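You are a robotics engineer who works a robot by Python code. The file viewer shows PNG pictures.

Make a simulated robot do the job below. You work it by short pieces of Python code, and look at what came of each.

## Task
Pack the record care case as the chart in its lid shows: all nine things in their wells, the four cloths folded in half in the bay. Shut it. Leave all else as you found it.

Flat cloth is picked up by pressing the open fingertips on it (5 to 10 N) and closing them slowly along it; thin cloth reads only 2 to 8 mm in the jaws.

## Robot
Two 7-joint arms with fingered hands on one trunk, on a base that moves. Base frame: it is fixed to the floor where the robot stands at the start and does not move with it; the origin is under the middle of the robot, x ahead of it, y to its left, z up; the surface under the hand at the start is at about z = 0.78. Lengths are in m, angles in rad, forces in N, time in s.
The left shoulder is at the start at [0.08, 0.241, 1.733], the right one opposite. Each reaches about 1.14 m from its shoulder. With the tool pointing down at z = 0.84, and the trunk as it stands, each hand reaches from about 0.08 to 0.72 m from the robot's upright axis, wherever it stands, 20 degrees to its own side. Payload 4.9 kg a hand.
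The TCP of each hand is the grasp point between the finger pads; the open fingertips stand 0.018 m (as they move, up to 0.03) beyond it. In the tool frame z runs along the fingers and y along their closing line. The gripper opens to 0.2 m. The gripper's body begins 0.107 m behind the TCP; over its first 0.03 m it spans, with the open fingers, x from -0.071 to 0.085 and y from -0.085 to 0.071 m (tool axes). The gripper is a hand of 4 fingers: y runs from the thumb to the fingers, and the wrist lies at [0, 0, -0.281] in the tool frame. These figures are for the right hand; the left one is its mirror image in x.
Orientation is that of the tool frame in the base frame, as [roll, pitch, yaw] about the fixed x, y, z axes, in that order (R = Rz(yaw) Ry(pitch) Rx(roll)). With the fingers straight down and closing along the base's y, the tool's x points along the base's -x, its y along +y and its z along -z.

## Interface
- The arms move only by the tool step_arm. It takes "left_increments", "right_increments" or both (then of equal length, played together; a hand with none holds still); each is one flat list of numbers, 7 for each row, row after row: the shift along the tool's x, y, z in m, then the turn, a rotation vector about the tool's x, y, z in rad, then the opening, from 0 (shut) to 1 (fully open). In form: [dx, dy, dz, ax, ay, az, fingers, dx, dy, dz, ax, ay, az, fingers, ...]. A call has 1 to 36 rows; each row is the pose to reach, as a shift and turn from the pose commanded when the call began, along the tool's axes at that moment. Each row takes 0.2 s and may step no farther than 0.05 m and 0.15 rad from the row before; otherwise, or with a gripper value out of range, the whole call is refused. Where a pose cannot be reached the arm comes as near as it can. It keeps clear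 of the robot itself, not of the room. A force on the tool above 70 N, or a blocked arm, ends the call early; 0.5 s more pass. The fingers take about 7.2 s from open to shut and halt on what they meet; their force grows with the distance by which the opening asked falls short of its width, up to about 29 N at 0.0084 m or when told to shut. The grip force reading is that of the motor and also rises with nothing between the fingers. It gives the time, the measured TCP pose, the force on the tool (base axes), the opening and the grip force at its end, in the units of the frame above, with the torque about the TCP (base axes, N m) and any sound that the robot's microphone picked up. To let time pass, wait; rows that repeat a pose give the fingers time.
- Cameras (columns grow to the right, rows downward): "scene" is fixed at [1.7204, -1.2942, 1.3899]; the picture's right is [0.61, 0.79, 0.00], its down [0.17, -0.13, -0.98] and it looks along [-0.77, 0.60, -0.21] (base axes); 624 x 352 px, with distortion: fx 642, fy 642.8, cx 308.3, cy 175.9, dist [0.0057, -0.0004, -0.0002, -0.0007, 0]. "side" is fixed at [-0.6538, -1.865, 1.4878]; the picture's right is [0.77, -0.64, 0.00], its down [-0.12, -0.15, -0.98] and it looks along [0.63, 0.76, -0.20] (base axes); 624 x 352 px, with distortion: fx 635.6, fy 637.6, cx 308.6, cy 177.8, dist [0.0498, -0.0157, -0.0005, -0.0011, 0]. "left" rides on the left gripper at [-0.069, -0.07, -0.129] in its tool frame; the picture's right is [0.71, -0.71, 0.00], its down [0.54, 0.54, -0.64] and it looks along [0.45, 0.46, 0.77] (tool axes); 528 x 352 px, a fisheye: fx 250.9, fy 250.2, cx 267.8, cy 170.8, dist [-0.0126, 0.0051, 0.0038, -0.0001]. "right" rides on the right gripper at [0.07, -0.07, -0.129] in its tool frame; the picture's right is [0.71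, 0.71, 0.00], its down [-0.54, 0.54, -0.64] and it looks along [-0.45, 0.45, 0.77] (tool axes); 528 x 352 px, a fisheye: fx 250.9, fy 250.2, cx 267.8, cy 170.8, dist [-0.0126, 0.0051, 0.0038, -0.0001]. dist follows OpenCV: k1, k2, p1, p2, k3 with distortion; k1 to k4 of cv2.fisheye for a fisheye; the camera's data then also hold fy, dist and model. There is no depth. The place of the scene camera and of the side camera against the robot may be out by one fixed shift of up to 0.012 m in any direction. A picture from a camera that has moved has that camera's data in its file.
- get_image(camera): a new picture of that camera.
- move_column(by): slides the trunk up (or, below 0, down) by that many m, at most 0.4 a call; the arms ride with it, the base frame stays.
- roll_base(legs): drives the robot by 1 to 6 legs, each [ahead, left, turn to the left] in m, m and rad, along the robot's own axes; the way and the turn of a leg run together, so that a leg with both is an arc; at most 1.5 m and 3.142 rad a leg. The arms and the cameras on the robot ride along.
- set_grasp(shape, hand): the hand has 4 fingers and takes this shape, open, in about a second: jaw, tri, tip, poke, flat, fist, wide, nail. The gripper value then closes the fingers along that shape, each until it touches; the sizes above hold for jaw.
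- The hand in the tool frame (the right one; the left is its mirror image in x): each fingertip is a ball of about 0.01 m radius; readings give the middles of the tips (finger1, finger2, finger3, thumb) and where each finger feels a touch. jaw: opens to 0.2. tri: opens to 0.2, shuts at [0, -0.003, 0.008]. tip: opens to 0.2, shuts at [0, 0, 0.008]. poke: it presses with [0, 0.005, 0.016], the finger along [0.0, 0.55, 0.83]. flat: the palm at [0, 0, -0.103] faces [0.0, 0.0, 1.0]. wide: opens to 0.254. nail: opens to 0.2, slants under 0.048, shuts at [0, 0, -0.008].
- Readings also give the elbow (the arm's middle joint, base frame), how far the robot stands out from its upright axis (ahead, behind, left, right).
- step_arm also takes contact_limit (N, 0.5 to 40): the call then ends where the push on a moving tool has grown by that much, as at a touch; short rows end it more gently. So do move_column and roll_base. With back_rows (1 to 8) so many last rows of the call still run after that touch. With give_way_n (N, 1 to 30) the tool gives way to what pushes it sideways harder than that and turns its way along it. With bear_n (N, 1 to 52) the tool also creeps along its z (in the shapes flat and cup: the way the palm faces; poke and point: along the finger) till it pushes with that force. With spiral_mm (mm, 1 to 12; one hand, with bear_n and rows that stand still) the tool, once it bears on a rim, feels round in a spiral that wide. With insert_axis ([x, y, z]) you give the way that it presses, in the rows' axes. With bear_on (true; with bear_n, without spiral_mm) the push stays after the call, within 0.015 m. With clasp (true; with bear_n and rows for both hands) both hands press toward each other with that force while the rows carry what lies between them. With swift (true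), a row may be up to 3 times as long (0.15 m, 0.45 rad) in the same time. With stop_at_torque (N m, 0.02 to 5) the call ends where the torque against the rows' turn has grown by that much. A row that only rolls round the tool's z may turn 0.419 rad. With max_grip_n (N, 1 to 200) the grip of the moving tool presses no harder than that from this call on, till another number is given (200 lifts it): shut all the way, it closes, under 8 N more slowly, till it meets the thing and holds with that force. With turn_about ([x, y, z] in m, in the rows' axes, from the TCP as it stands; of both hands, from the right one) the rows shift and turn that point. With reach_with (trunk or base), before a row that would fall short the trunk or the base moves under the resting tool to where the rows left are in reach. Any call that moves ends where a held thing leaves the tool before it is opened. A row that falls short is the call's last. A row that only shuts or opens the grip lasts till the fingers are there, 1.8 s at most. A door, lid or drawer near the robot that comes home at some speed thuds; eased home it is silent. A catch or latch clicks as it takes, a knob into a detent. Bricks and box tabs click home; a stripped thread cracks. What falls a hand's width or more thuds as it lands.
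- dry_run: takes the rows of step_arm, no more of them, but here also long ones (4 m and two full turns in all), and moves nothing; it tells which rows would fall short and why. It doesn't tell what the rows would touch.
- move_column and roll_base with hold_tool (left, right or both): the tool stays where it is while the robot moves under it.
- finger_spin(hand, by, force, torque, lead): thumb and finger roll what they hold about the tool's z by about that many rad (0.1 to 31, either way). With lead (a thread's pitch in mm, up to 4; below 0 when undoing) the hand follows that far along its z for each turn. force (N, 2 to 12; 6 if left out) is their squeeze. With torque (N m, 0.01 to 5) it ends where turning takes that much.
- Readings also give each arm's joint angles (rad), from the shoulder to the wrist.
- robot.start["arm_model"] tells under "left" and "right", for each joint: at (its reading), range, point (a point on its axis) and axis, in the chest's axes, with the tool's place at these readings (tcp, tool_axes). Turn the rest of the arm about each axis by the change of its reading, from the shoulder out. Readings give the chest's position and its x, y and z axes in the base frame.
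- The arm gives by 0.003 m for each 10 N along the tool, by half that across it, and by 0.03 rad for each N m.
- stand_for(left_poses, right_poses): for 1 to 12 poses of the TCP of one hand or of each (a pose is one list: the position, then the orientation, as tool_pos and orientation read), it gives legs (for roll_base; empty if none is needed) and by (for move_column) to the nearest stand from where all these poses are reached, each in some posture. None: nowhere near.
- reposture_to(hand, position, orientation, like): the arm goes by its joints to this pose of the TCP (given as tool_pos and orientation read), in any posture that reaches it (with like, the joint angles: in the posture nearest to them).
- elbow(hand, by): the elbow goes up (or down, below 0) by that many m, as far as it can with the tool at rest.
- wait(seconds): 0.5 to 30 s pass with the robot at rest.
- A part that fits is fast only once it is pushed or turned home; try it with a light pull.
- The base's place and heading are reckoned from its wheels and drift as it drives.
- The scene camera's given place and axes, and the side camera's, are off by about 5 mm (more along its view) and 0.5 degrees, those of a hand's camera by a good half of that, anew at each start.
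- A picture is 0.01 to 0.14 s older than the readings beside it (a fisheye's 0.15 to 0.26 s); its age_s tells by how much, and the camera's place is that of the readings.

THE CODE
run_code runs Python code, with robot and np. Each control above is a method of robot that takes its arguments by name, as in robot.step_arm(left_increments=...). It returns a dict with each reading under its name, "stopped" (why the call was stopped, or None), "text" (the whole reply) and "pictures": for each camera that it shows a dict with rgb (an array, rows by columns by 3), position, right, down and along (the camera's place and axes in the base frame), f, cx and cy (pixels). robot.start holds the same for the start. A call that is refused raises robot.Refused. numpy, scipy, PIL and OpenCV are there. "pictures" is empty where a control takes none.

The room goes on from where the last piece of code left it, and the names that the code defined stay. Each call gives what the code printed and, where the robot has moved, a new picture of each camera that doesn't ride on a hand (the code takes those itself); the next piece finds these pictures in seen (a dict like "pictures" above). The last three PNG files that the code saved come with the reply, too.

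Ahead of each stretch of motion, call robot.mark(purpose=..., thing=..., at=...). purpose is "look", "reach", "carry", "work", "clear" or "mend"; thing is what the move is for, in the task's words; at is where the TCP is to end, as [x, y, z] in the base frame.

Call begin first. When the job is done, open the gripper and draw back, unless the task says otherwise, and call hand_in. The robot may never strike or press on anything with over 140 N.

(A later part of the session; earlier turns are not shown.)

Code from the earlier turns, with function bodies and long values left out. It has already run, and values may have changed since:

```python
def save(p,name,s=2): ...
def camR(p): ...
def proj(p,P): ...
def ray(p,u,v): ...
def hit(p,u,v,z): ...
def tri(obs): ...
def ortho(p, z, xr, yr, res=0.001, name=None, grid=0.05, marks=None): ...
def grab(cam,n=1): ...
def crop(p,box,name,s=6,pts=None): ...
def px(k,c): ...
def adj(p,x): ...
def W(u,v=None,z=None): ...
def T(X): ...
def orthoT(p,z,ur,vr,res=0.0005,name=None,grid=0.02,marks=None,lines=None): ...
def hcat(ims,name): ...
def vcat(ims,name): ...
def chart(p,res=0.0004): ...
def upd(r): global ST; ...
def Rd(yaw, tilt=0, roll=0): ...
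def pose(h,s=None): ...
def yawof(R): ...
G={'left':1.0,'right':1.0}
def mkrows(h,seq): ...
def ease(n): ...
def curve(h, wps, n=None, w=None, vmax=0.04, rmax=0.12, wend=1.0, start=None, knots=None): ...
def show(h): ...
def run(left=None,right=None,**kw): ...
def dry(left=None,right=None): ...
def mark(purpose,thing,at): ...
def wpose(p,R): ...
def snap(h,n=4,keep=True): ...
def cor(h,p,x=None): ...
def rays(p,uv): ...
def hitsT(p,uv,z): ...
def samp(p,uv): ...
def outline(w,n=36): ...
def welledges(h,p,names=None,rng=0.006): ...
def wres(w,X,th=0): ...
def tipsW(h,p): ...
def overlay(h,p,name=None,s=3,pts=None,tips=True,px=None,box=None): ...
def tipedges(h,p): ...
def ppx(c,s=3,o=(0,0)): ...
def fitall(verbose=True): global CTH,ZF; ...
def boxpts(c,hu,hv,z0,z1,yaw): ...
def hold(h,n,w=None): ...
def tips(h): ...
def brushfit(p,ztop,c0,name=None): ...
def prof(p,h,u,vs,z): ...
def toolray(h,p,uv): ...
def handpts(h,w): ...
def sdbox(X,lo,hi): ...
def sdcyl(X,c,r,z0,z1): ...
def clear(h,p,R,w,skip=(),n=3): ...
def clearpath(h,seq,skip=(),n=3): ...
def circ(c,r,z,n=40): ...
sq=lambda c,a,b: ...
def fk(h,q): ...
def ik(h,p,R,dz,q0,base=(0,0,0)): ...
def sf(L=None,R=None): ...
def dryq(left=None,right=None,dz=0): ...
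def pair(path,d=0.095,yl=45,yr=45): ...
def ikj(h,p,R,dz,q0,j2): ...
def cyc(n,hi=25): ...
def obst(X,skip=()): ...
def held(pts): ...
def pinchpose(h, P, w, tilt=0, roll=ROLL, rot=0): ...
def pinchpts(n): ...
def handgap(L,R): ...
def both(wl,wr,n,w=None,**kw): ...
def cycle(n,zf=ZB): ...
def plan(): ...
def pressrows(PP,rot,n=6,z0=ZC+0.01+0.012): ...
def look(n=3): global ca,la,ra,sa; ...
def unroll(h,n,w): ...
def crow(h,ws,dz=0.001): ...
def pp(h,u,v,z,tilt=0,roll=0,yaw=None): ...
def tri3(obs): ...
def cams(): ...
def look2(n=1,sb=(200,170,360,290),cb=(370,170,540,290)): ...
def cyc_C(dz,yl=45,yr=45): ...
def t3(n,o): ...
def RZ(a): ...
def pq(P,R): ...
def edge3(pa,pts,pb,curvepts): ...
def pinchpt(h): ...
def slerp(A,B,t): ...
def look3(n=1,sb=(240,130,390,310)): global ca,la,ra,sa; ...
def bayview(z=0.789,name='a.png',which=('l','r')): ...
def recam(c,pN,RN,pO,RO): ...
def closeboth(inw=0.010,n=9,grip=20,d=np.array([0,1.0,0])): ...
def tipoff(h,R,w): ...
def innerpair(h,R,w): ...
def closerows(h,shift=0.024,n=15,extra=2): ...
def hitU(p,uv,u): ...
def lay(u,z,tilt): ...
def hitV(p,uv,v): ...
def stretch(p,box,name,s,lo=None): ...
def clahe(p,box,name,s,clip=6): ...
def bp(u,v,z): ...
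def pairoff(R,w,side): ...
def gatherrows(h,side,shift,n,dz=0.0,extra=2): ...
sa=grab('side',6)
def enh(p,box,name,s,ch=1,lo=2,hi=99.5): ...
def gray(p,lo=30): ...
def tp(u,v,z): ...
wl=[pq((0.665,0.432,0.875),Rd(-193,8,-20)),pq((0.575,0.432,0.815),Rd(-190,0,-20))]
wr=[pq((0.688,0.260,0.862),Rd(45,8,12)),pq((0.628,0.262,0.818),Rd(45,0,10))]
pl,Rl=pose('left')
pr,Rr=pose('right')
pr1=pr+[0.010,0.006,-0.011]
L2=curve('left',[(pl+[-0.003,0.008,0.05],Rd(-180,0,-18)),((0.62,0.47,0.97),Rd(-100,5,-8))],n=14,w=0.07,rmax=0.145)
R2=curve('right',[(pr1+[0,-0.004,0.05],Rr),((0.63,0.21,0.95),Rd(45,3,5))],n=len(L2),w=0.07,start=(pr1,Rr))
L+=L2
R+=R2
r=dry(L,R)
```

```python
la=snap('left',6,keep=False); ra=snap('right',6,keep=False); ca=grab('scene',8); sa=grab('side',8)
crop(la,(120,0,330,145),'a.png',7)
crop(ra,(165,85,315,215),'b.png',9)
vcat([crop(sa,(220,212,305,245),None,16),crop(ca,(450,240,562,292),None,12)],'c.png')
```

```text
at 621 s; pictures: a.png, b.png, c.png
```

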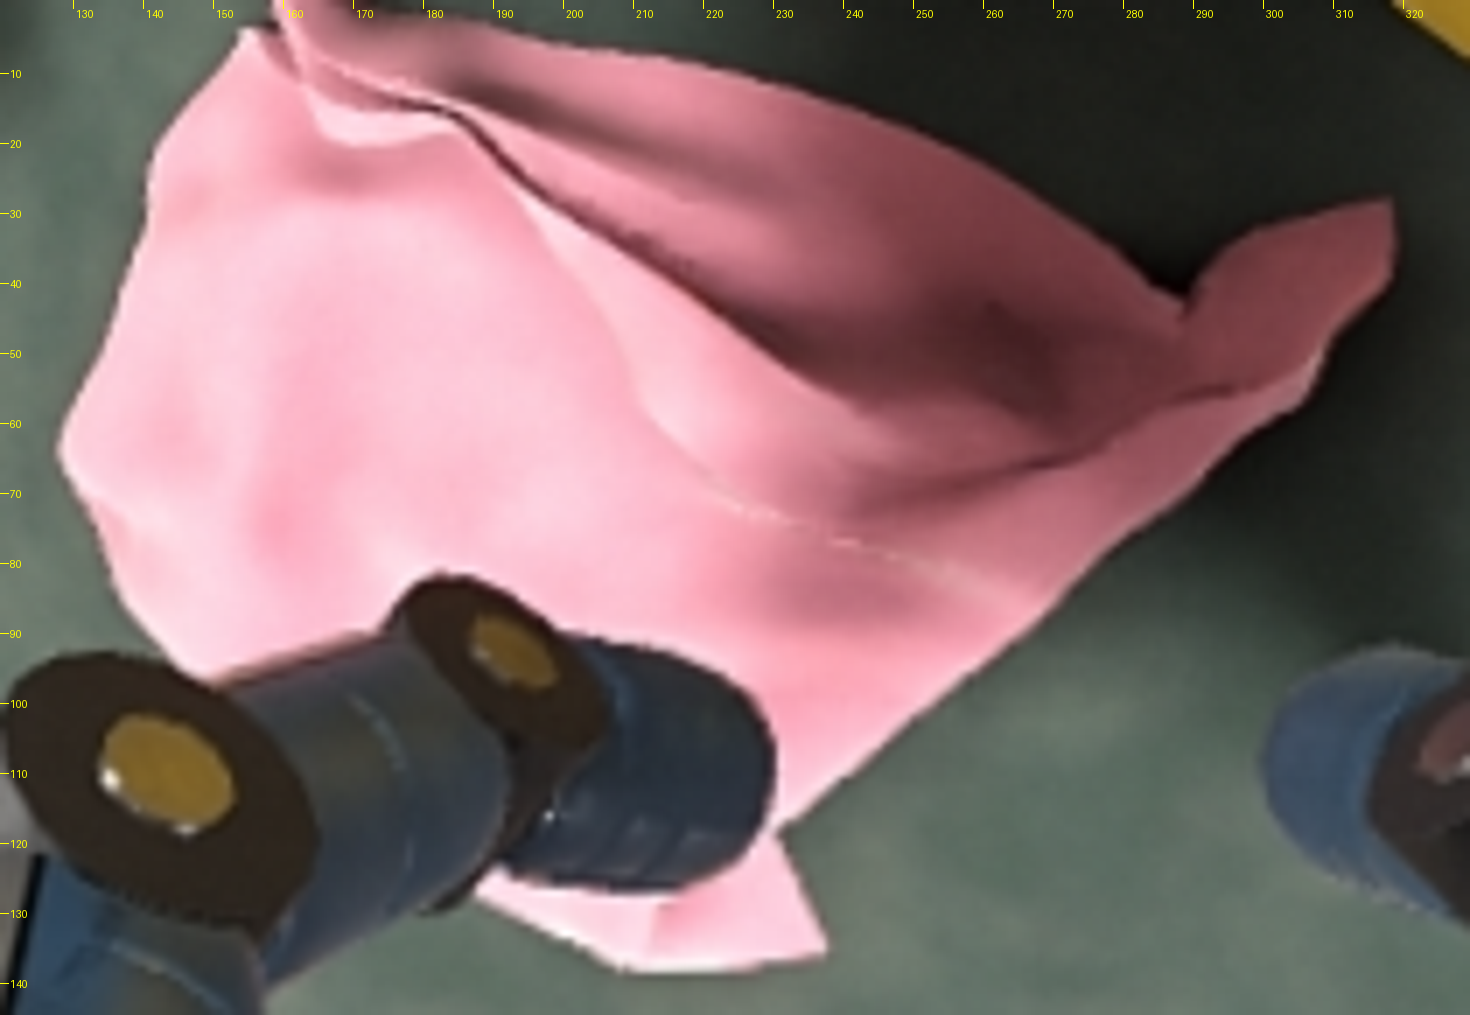

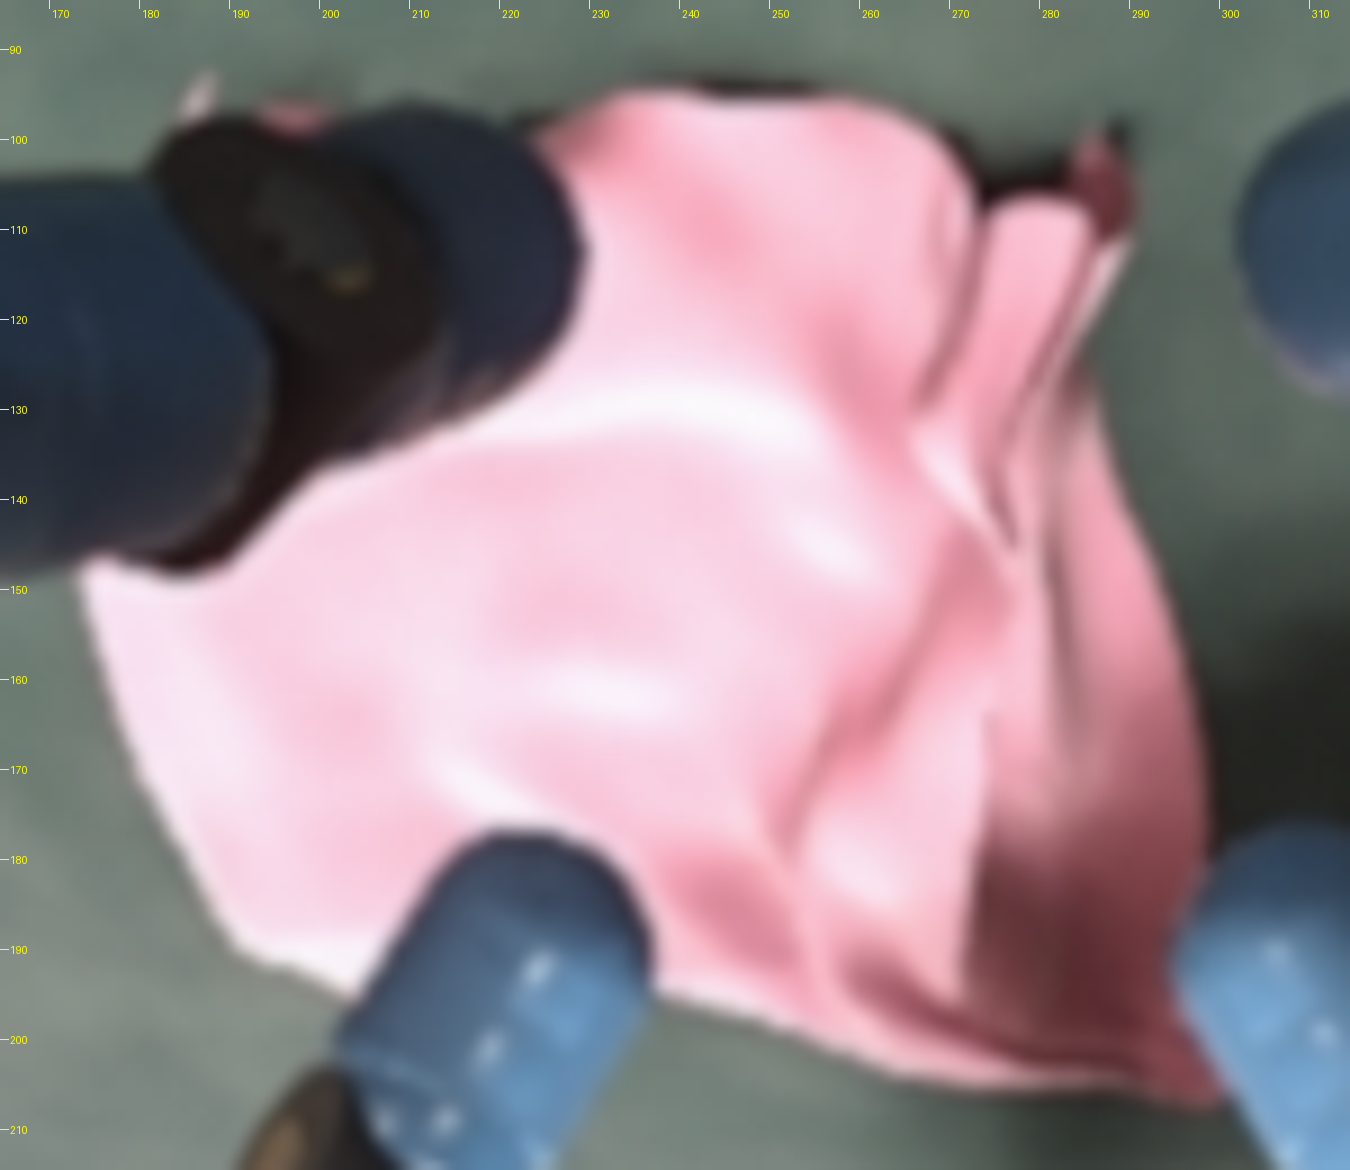

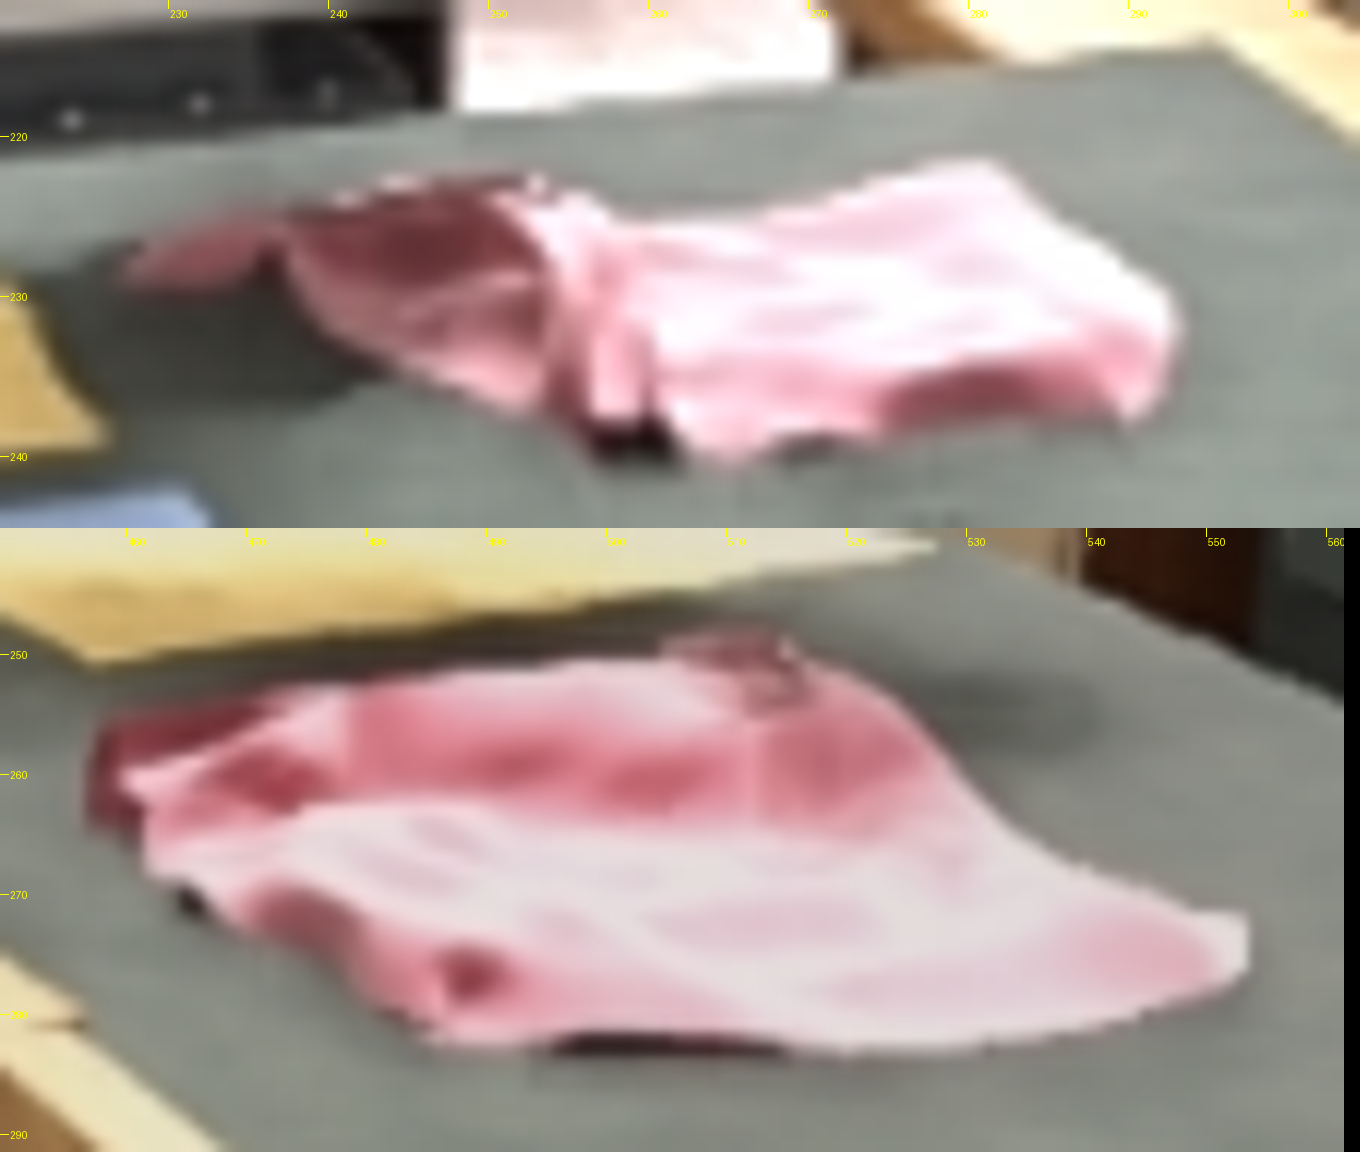

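```python
def fp(h,R,w,P):
    o,X=tipoff(h,R,w); return np.array(P,float)-o,R
RL=Rd(-45,18,-16); RR=Rd(45,15,-14); wl_,wr_=0.10,0.11
PL=np.array([0.748,0.448,0.80]); PR=np.array([0.606,0.335,0.80])
L=curve('left',[fp('left',RL,wl_,PL+[0,0.003,0.06]),fp('left',RL,wl_,PL+[0,0,0.02])],n=16,w=wl_)
R=curve('right',[fp('right',RR,wr_,PR+[-0.005,0,0.06]),fp('right',RR,wr_,PR+[0,0,0.022])],n=len(L),w=wr_)
r=dry(L,R); print(len(L),len(R),handgap(L,R))
print(dryq([fp('left',RL,wl_,PL),fp('left',RL,wl_,(0.79,0.468,0.79))],[fp('right',RR,wr_,PR),fp('right',RR,wr_,(0.557,0.309,0.79))]))
if 'every row is in reach' in r['text'] and handgap(L,R)[0]>0.02:
    mark('mend','pink cloth',R[-1][0])
    run(L,R)
    robot.wait(seconds=0.5)
    look3(2); cl,cr,cs,cc=cams()
    hcat([orthoT(c,0.785,(0.52,0.84),(0.19,0.53),0.00042,marks=[(PL[0],PL[1],0.01),(PR[0],PR[1],0.01)]) for c in (cl,cr)],'c.png')
```

```text
every row is in reach
left fingertips at the last pose, as now bent (base frame): [[0.89, 0.107, 0.863], [0.914, 0.164, 0.846], [0.857, 0.182, 0.826], [0.834, 0.126, 0.843]]
right fingertips at the last pose, as now bent (base frame): [[0.666, 0.057, 0.843], [0.689, 0.114, 0.827], [0.746, 0.095, 0.845], [0.724, 0.039, 0.86]]
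16 16 (-0.0188, 15)
every row is in reach
at 621 s; pictures: scene, side
```

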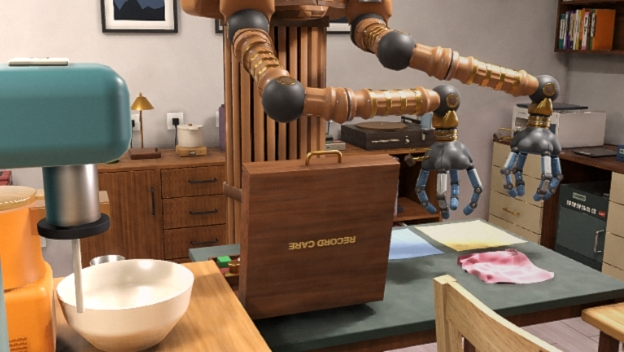

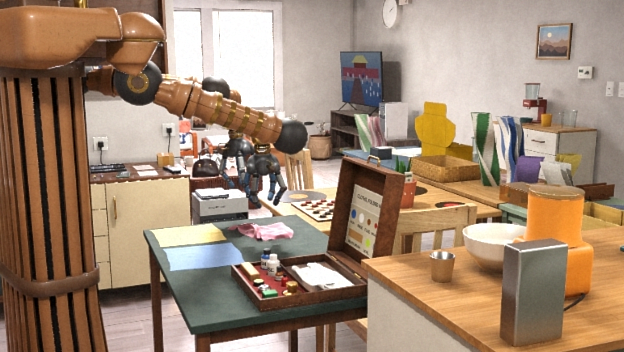

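```python
RL=Rd(45,18,-16)
L=curve('left',[((0.70,0.47,0.95),Rd(-10,12,-12)),fp('left',RL,wl_,PL+[0,0.003,0.06]),fp('left',RL,wl_,PL+[0,0,0.02])],n=22,w=wl_,rmax=0.145,knots=[0,0.45,0.85,1])
R=curve('right',[fp('right',RR,wr_,PR+[-0.005,0,0.06]),fp('right',RR,wr_,PR+[0,0,0.022])],n=len(L),w=wr_)
r=dry(L,R); print(len(L),len(R),handgap(L,R))
print(dryq([fp('left',RL,wl_,PL),fp('left',RL,wl_,(0.79,0.468,0.79))],[fp('right',RR,wr_,PR),fp('right',RR,wr_,(0.557,0.309,0.79))]))
if 'every row is in reach' in r['text'] and handgap(L,R)[0]>0.02:
    mark('mend','pink cloth',R[-1][0])
    run(L,R)
    robot.wait(seconds=0.5)
    look3(2); cl,cr,cs,cc=cams()
    hcat([orthoT(c,0.785,(0.52,0.84),(0.19,0.53),0.00042,marks=[(PL[0],PL[1],0.01),(PR[0],PR[1],0.01)]) for c in (cl,cr)],'c.png')
```

```text
every row is in reach
left fingertips at the last pose, as now bent (base frame): [[0.914, 0.164, 0.846], [0.857, 0.182, 0.826], [0.833, 0.126, 0.843], [0.89, 0.108, 0.862]]
right fingertips at the last pose, as now bent (base frame): [[0.666, 0.057, 0.843], [0.689, 0.114, 0.827], [0.746, 0.095, 0.845], [0.724, 0.039, 0.86]]
32 32 (-0.0188, 31)
every row is in reach
at 621 s; pictures: scene, side
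```

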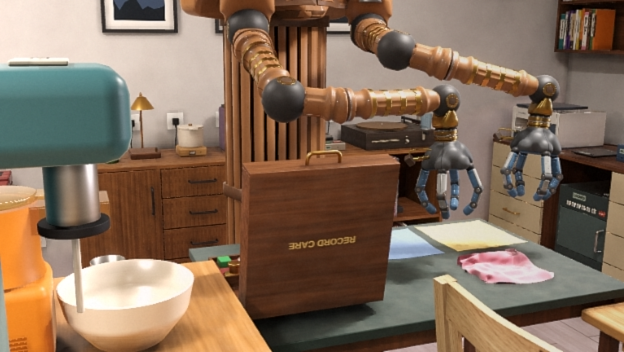

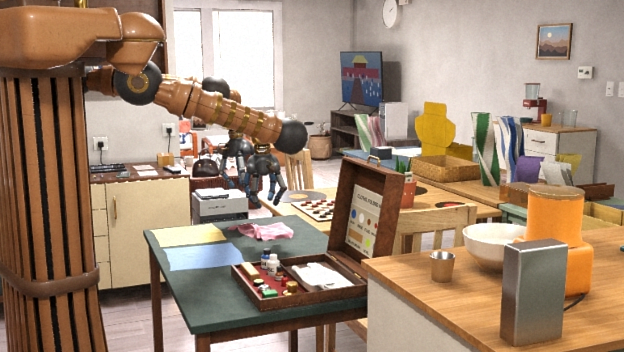

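```python
for rl in [(-45,18,-16,0.10),(45,18,-16,0.10),(45,16,-20,0.08),(-135,16,-20,0.08)]:
    for rr in [(0,0,-24,0.10),(0,-5,-24,0.09),(45,14,16,0.09)]:
        A=fp('left',Rd(*rl[:3]),rl[3],PL); B=fp('right',Rd(*rr[:3]),rr[3],PR)
        print(rl,rr,handgap([(A[0],A[1],rl[3]/0.2)],[(B[0],B[1],rr[3]/0.2)]))
```

```text
(-45, 18, -16, 0.1) (0, 0, -24, 0.1) (0.0287, 0)
(-45, 18, -16, 0.1) (0, -5, -24, 0.09) (0.0085, 0)
(-45, 18, -16, 0.1) (45, 14, 16, 0.09) (0.0052, 0)
(45, 18, -16, 0.1) (0, 0, -24, 0.1) (0.0287, 0)
(45, 18, -16, 0.1) (0, -5, -24, 0.09) (0.0085, 0)
(45, 18, -16, 0.1) (45, 14, 16, 0.09) (0.0052, 0)
(45, 16, -20, 0.08) (0, 0, -24, 0.1) (0.0451, 0)
(45, 16, -20, 0.08) (0, -5, -24, 0.09) (0.0331, 0)
(45, 16, -20, 0.08) (45, 14, 16, 0.09) (-0.0029, 0)
(-135, 16, -20, 0.08) (0, 0, -24, 0.1) (0.0451, 0)
(-135, 16, -20, 0.08) (0, -5, -24, 0.09) (0.0331, 0)
(-135, 16, -20, 0.08) (45, 14, 16, 0.09) (-0.0029, 0)
at 621 s; pictures: none, as the robot has not moved
```

```python
RL=Rd(45,16,-20); wl_=0.08; RR=Rd(0,0,-24); wr_=0.10
L=curve('left',[fp('left',Rd(25,15,-18),wl_,PL+[-0.005,0.008,0.07]),fp('left',RL,wl_,PL+[0,0,0.02])],n=20,w=wl_,rmax=0.148,knots=[0,0.85,1])
R=curve('right',[fp('right',RR,wr_,PR+[-0.005,-0.005,0.06]),fp('right',RR,wr_,PR+[0,0,0.022])],n=len(L),w=wr_)
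r=dry(L,R); print(len(L),len(R),handgap(L,R))
print(dryq([fp('left',RL,wl_,PL),fp('left',RL,wl_,(0.79,0.468,0.79))],[fp('right',RR,wr_,PR),fp('right',RR,wr_,(0.557,0.309,0.79))]))
if 'every row is in reach' in r['text'] and handgap(L,R)[0]>0.02:
    mark('mend','pink cloth',R[-1][0])
    run(L,R)
    robot.wait(seconds=0.5)
    look3(2); cl,cr,cs,cc=cams()
    hcat([orthoT(c,0.785,(0.52,0.84),(0.19,0.53),0.00042,marks=[(PL[0],PL[1],0.01),(PR[0],PR[1],0.01)]) for c in (cl,cr)],'c.png')
```

```text
every row is in reach
left fingertips at the last pose, as now bent (base frame): [[0.911, 0.172, 0.84], [0.853, 0.191, 0.822], [0.829, 0.136, 0.843], [0.887, 0.118, 0.86]]
right fingertips at the last pose, as now bent (base frame): [[0.621, 0.094, 0.846], [0.676, 0.118, 0.827], [0.706, 0.066, 0.846], [0.651, 0.041, 0.864]]
24 24 (0.0233, 12)
every row is in reach
t 626.9 stopped: None ["left joints allow a turn about the tool's z of: [0.175, -1.745]", "right joints allow a turn about the tool's z of: [3.316, -2.793]"]
left T [0.7778 0.4189 0.8485] yaw 41.9 z [ 0.26  -0.344 -0.902] w 0.0788 gf 0.0 F [-0.5 -0.7  0.8] tq [ 0.39 -0.01  0.18] q [-0.323, 1.489, 2.307, 0.963, -1.473, -1.08, 1.185]
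right T [0.6066 0.284  0.8533] yaw 0.1 z [ 0.002 -0.408 -0.913] w 0.099 gf 0.1 F [-0.9  0.2  0.2] tq [-0.05 -0.05  0.03] q [-0.127, 1.157, -1.569, 0.942, 1.161, -1.747, -0.145]
at 627 s; pictures: scene, side, a.png, b.png, c.png
```

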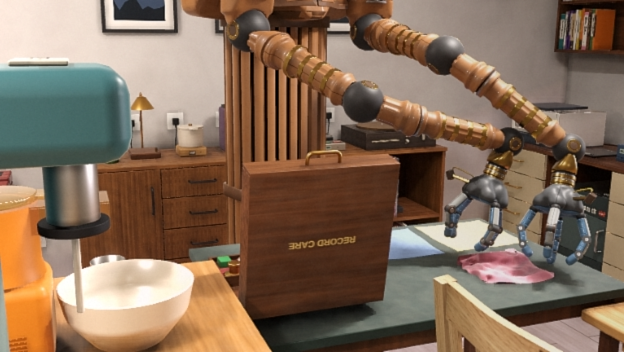

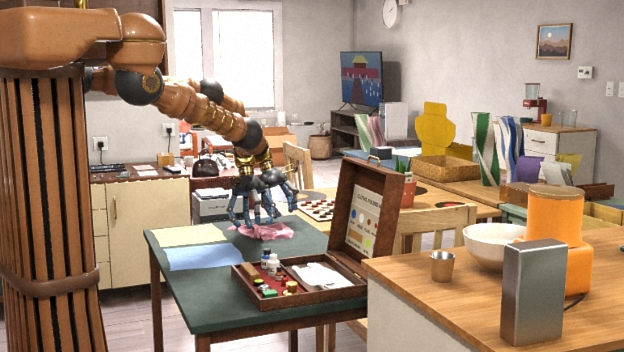

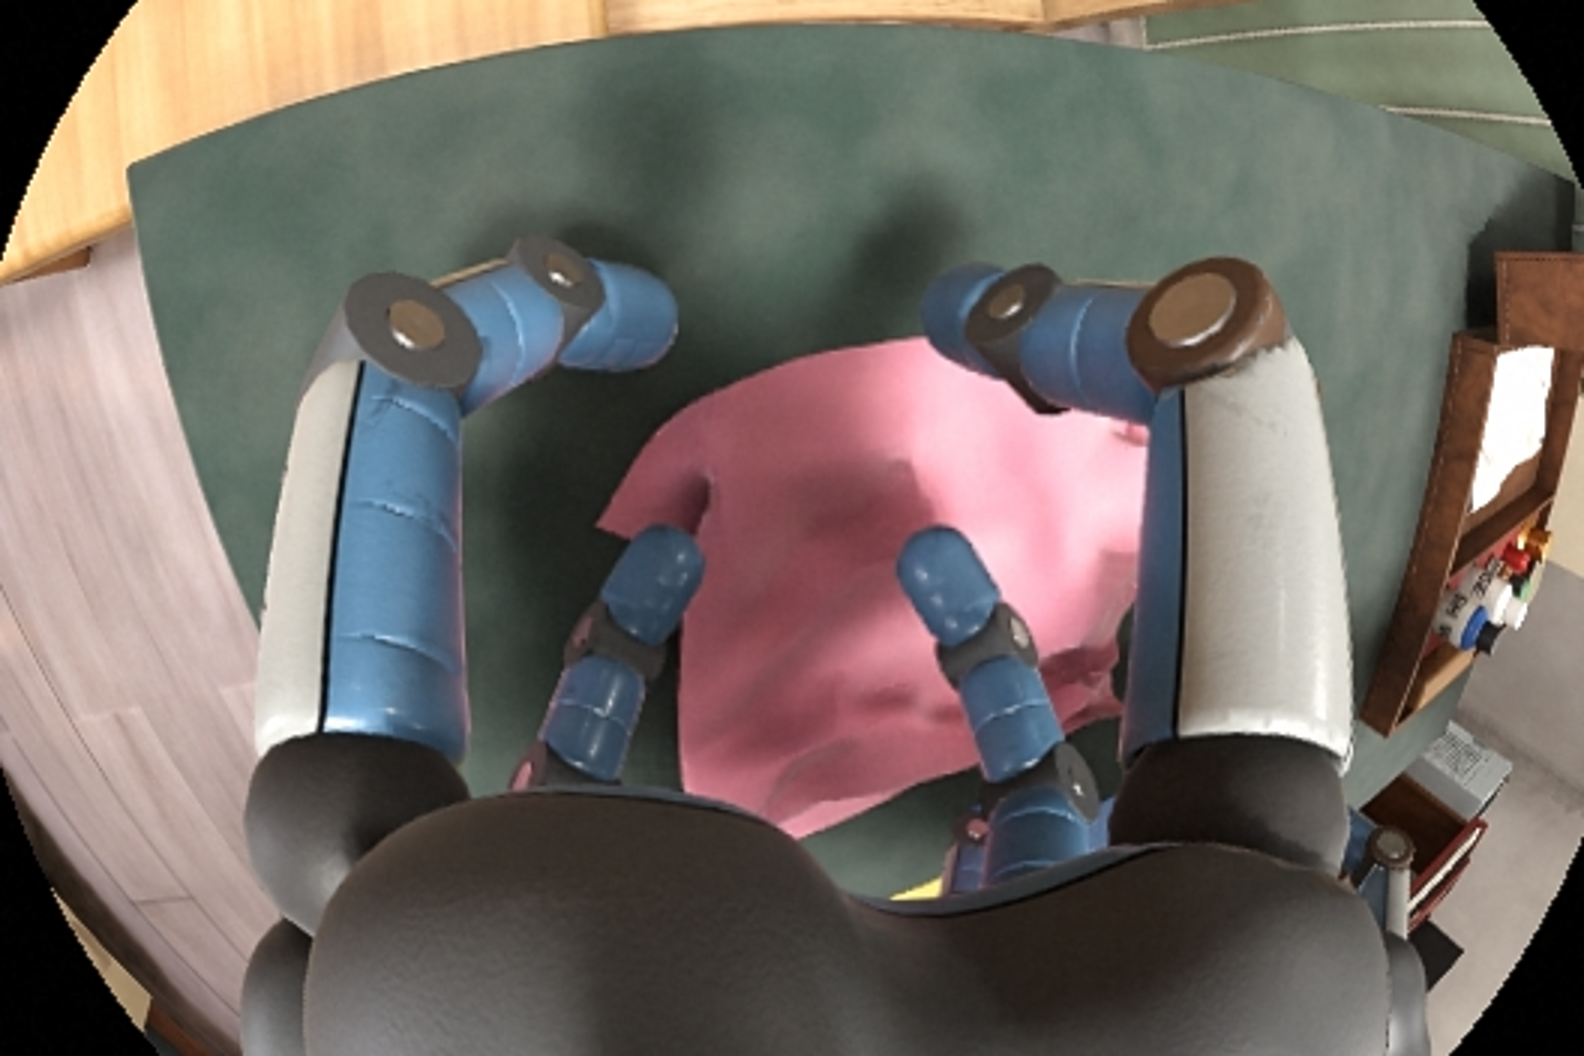

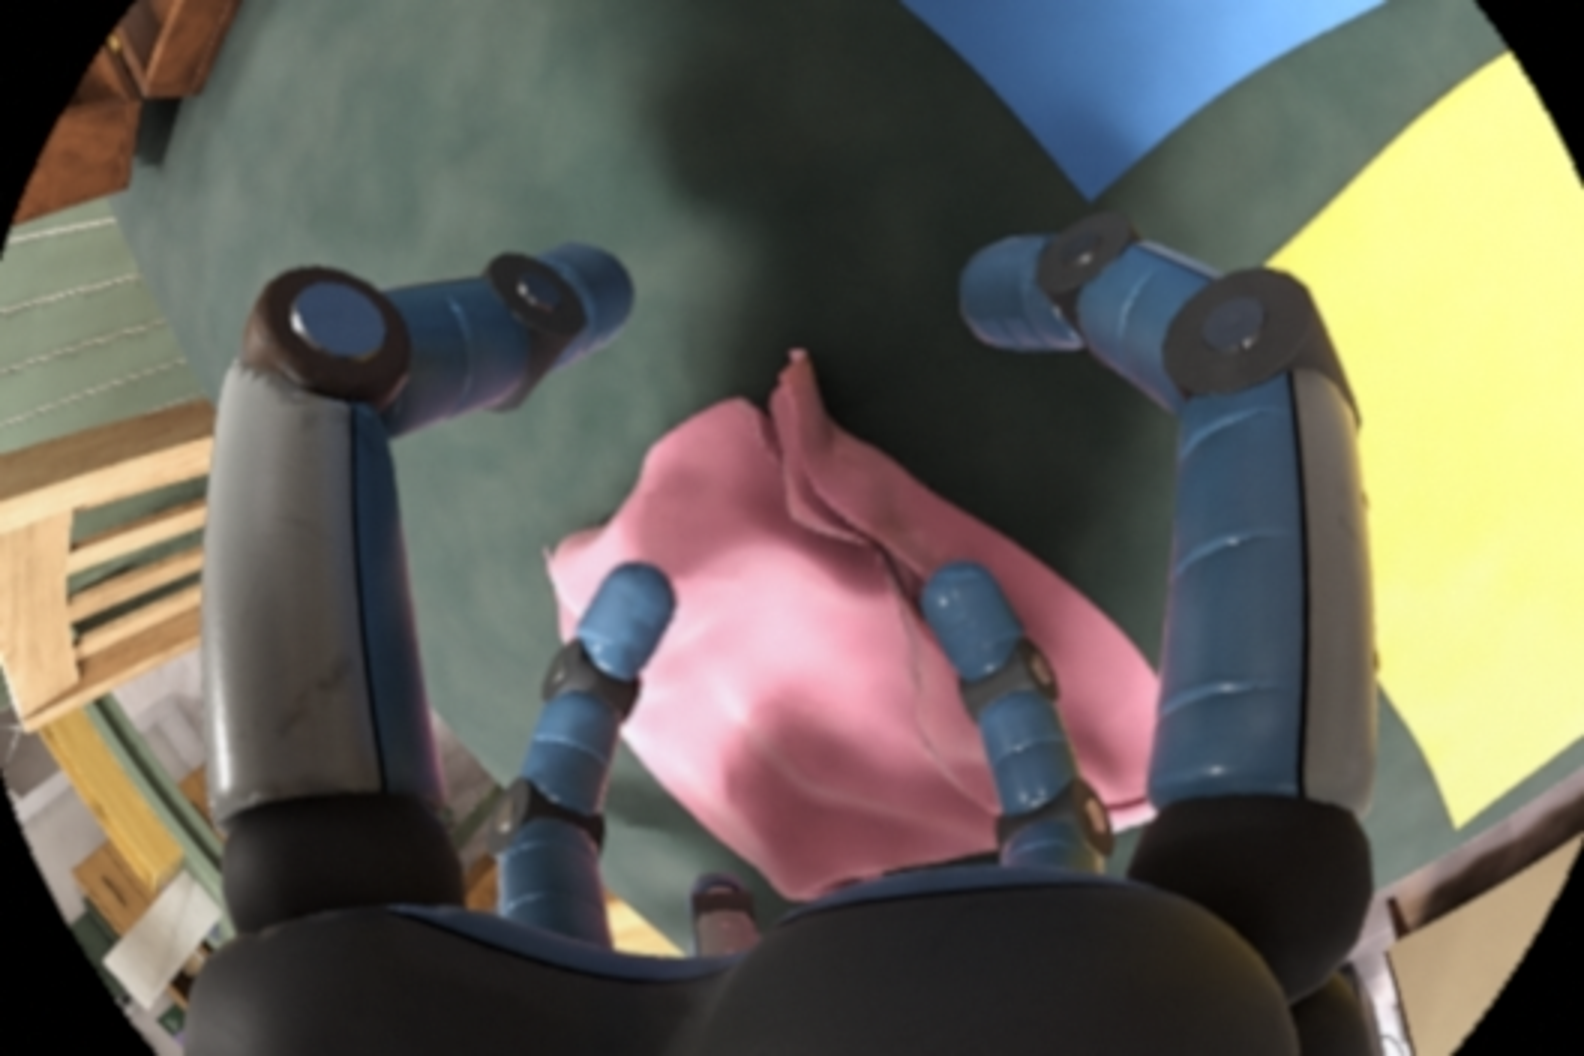

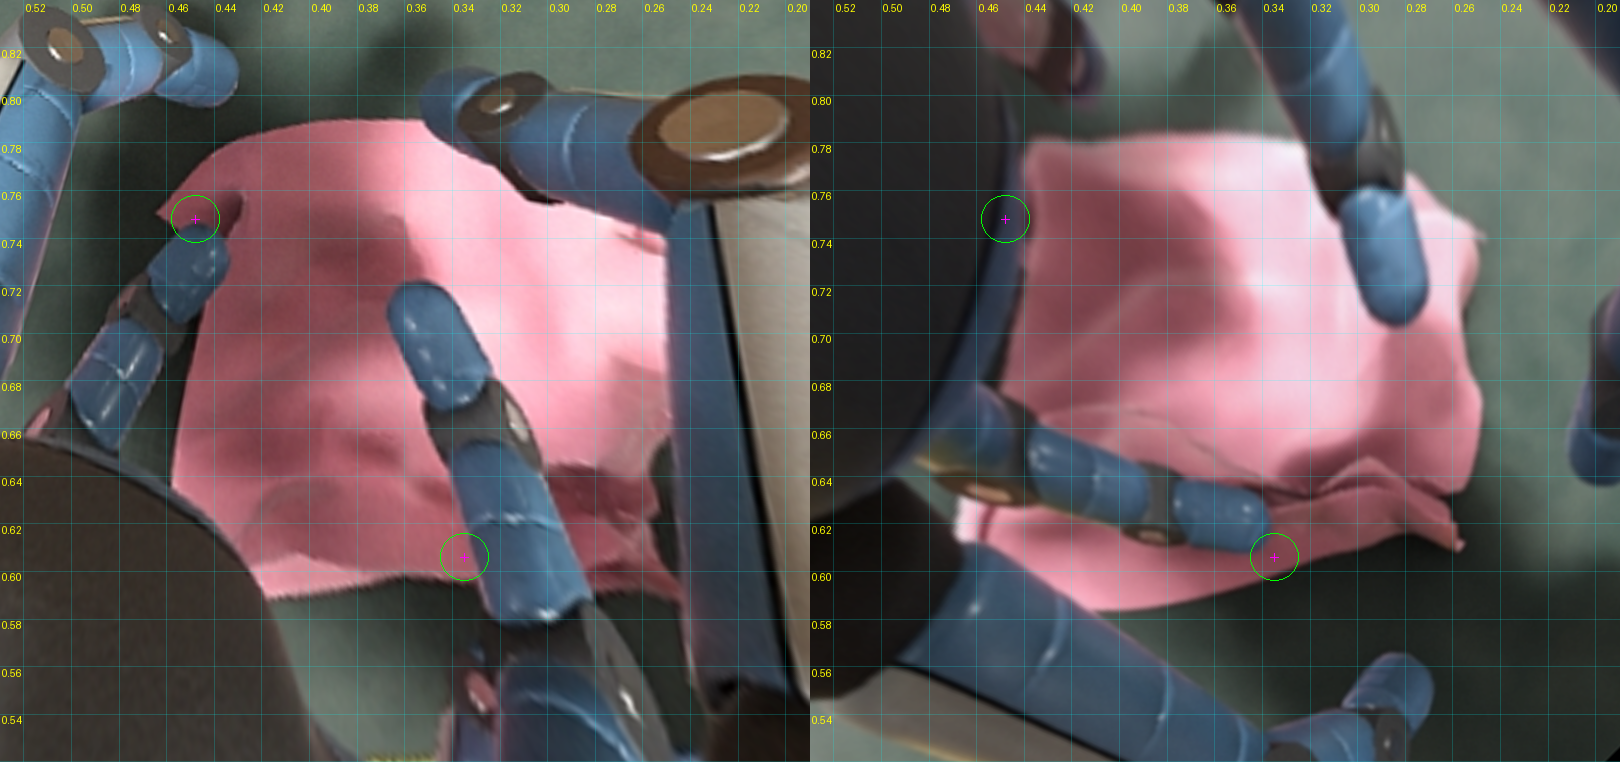

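```python
PL=np.array([0.753,0.450,0.7935]); PR=np.array([0.609,0.335,0.7935])
L=curve('left',[fp('left',RL,wl_,PL)],n=4,w=wl_); R=curve('right',[fp('right',RR,wr_,PR)],n=4,w=wr_)
mark('mend','pink cloth',fp('right',RR,wr_,(0.562,0.312,0.79))[0])
run(L,R)
def drag(h,d,n,n0=3):
    p,Rm=pose(h); p=p+Rm[:,2]*0.002
    return [(p,Rm,G[h])]*n0+[(p+np.array([d[0],d[1],0])*s,Rm,G[h]) for s in ease(n)]
run(drag('left',(0.034,0.018),10),drag('right',(-0.047,-0.023),10),bear_n=5)
robot.wait(seconds=0.5)
look3(2); cl,cr,cs,cc=cams()
hcat([orthoT(c,0.785,(0.52,0.84),(0.19,0.53),0.00042) for c in (cl,cr)],'c.png')
print(tips('left').round(3),tips('right').round(3))
```

```text
t 628.7 stopped: None ["left joints allow a turn about the tool's z of: [0.873, -1.745]", "right joints allow a turn about the tool's z of: [3.316, -2.793]"]
left T [0.7816 0.4195 0.8218] yaw 41.8 z [ 0.259 -0.344 -0.902] w 0.0788 gf 0.2 F [-0.7 -0.2  1.7] tq [ 0.34 -0.06  0.25] q [-0.297, 1.428, 2.297, 0.871, -1.463, -1.065, 1.22]
right T [0.6091 0.2832 0.825 ] yaw 0.1 z [ 0.002 -0.408 -0.913] w 0.099 gf 0.0 F [-0.2 -0.4  0.7] tq [ 0.16  0.12 -0.11] q [-0.157, 1.129, -1.567, 0.864, 1.141, -1.702, -0.18]
t 631.8 stopped: None ["left joints allow a turn about the tool's z of: [4.363, -1.396]", "right joints allow a turn about the tool's z of: [3.316, -2.967]"]
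left T [0.8178 0.4355 0.8182] yaw 41.5 z [ 0.257 -0.338 -0.906] w 0.0794 gf 0.1 F [-2.6 -2.   5.7] tq [0.51 0.18 0.26] q [-0.169, 1.314, 2.204, 0.504, -1.524, -1.082, 1.445]
right T [0.5623 0.2593 0.822 ] yaw 0.1 z [ 0.005 -0.402 -0.916] w 0.099 gf 0.0 F [1.9 1.6 3.4] tq [ 0.19  0.02 -0.25] q [-0.045, 1.075, -1.587, 1.119, 1.1, -1.759, -0.035]
tips [[-0.0492, 0.0, 0.0083], [0.0014, 0.0492, 0.0082], [0.0495, 0.0003, 0.0085], [0.0001, -0.0495, 0.0077]]
tips [[0.0589, 0.0004, 0.009], [-0.0001, 0.0605, 0.0078], [-0.0595, 0.0002, 0.009], [-0.0001, -0.0601, 0.0079]]
[[0.857 0.465 0.809]
 [0.789 0.465 0.79 ]
 [0.783 0.4   0.812]
 [0.85  0.4   0.832]] [[0.503 0.256 0.813]
 [0.562 0.312 0.791]
 [0.622 0.256 0.814]
 [0.562 0.201 0.839]]
at 632 s; pictures: scene, side, a.png, b.png, c.png
```

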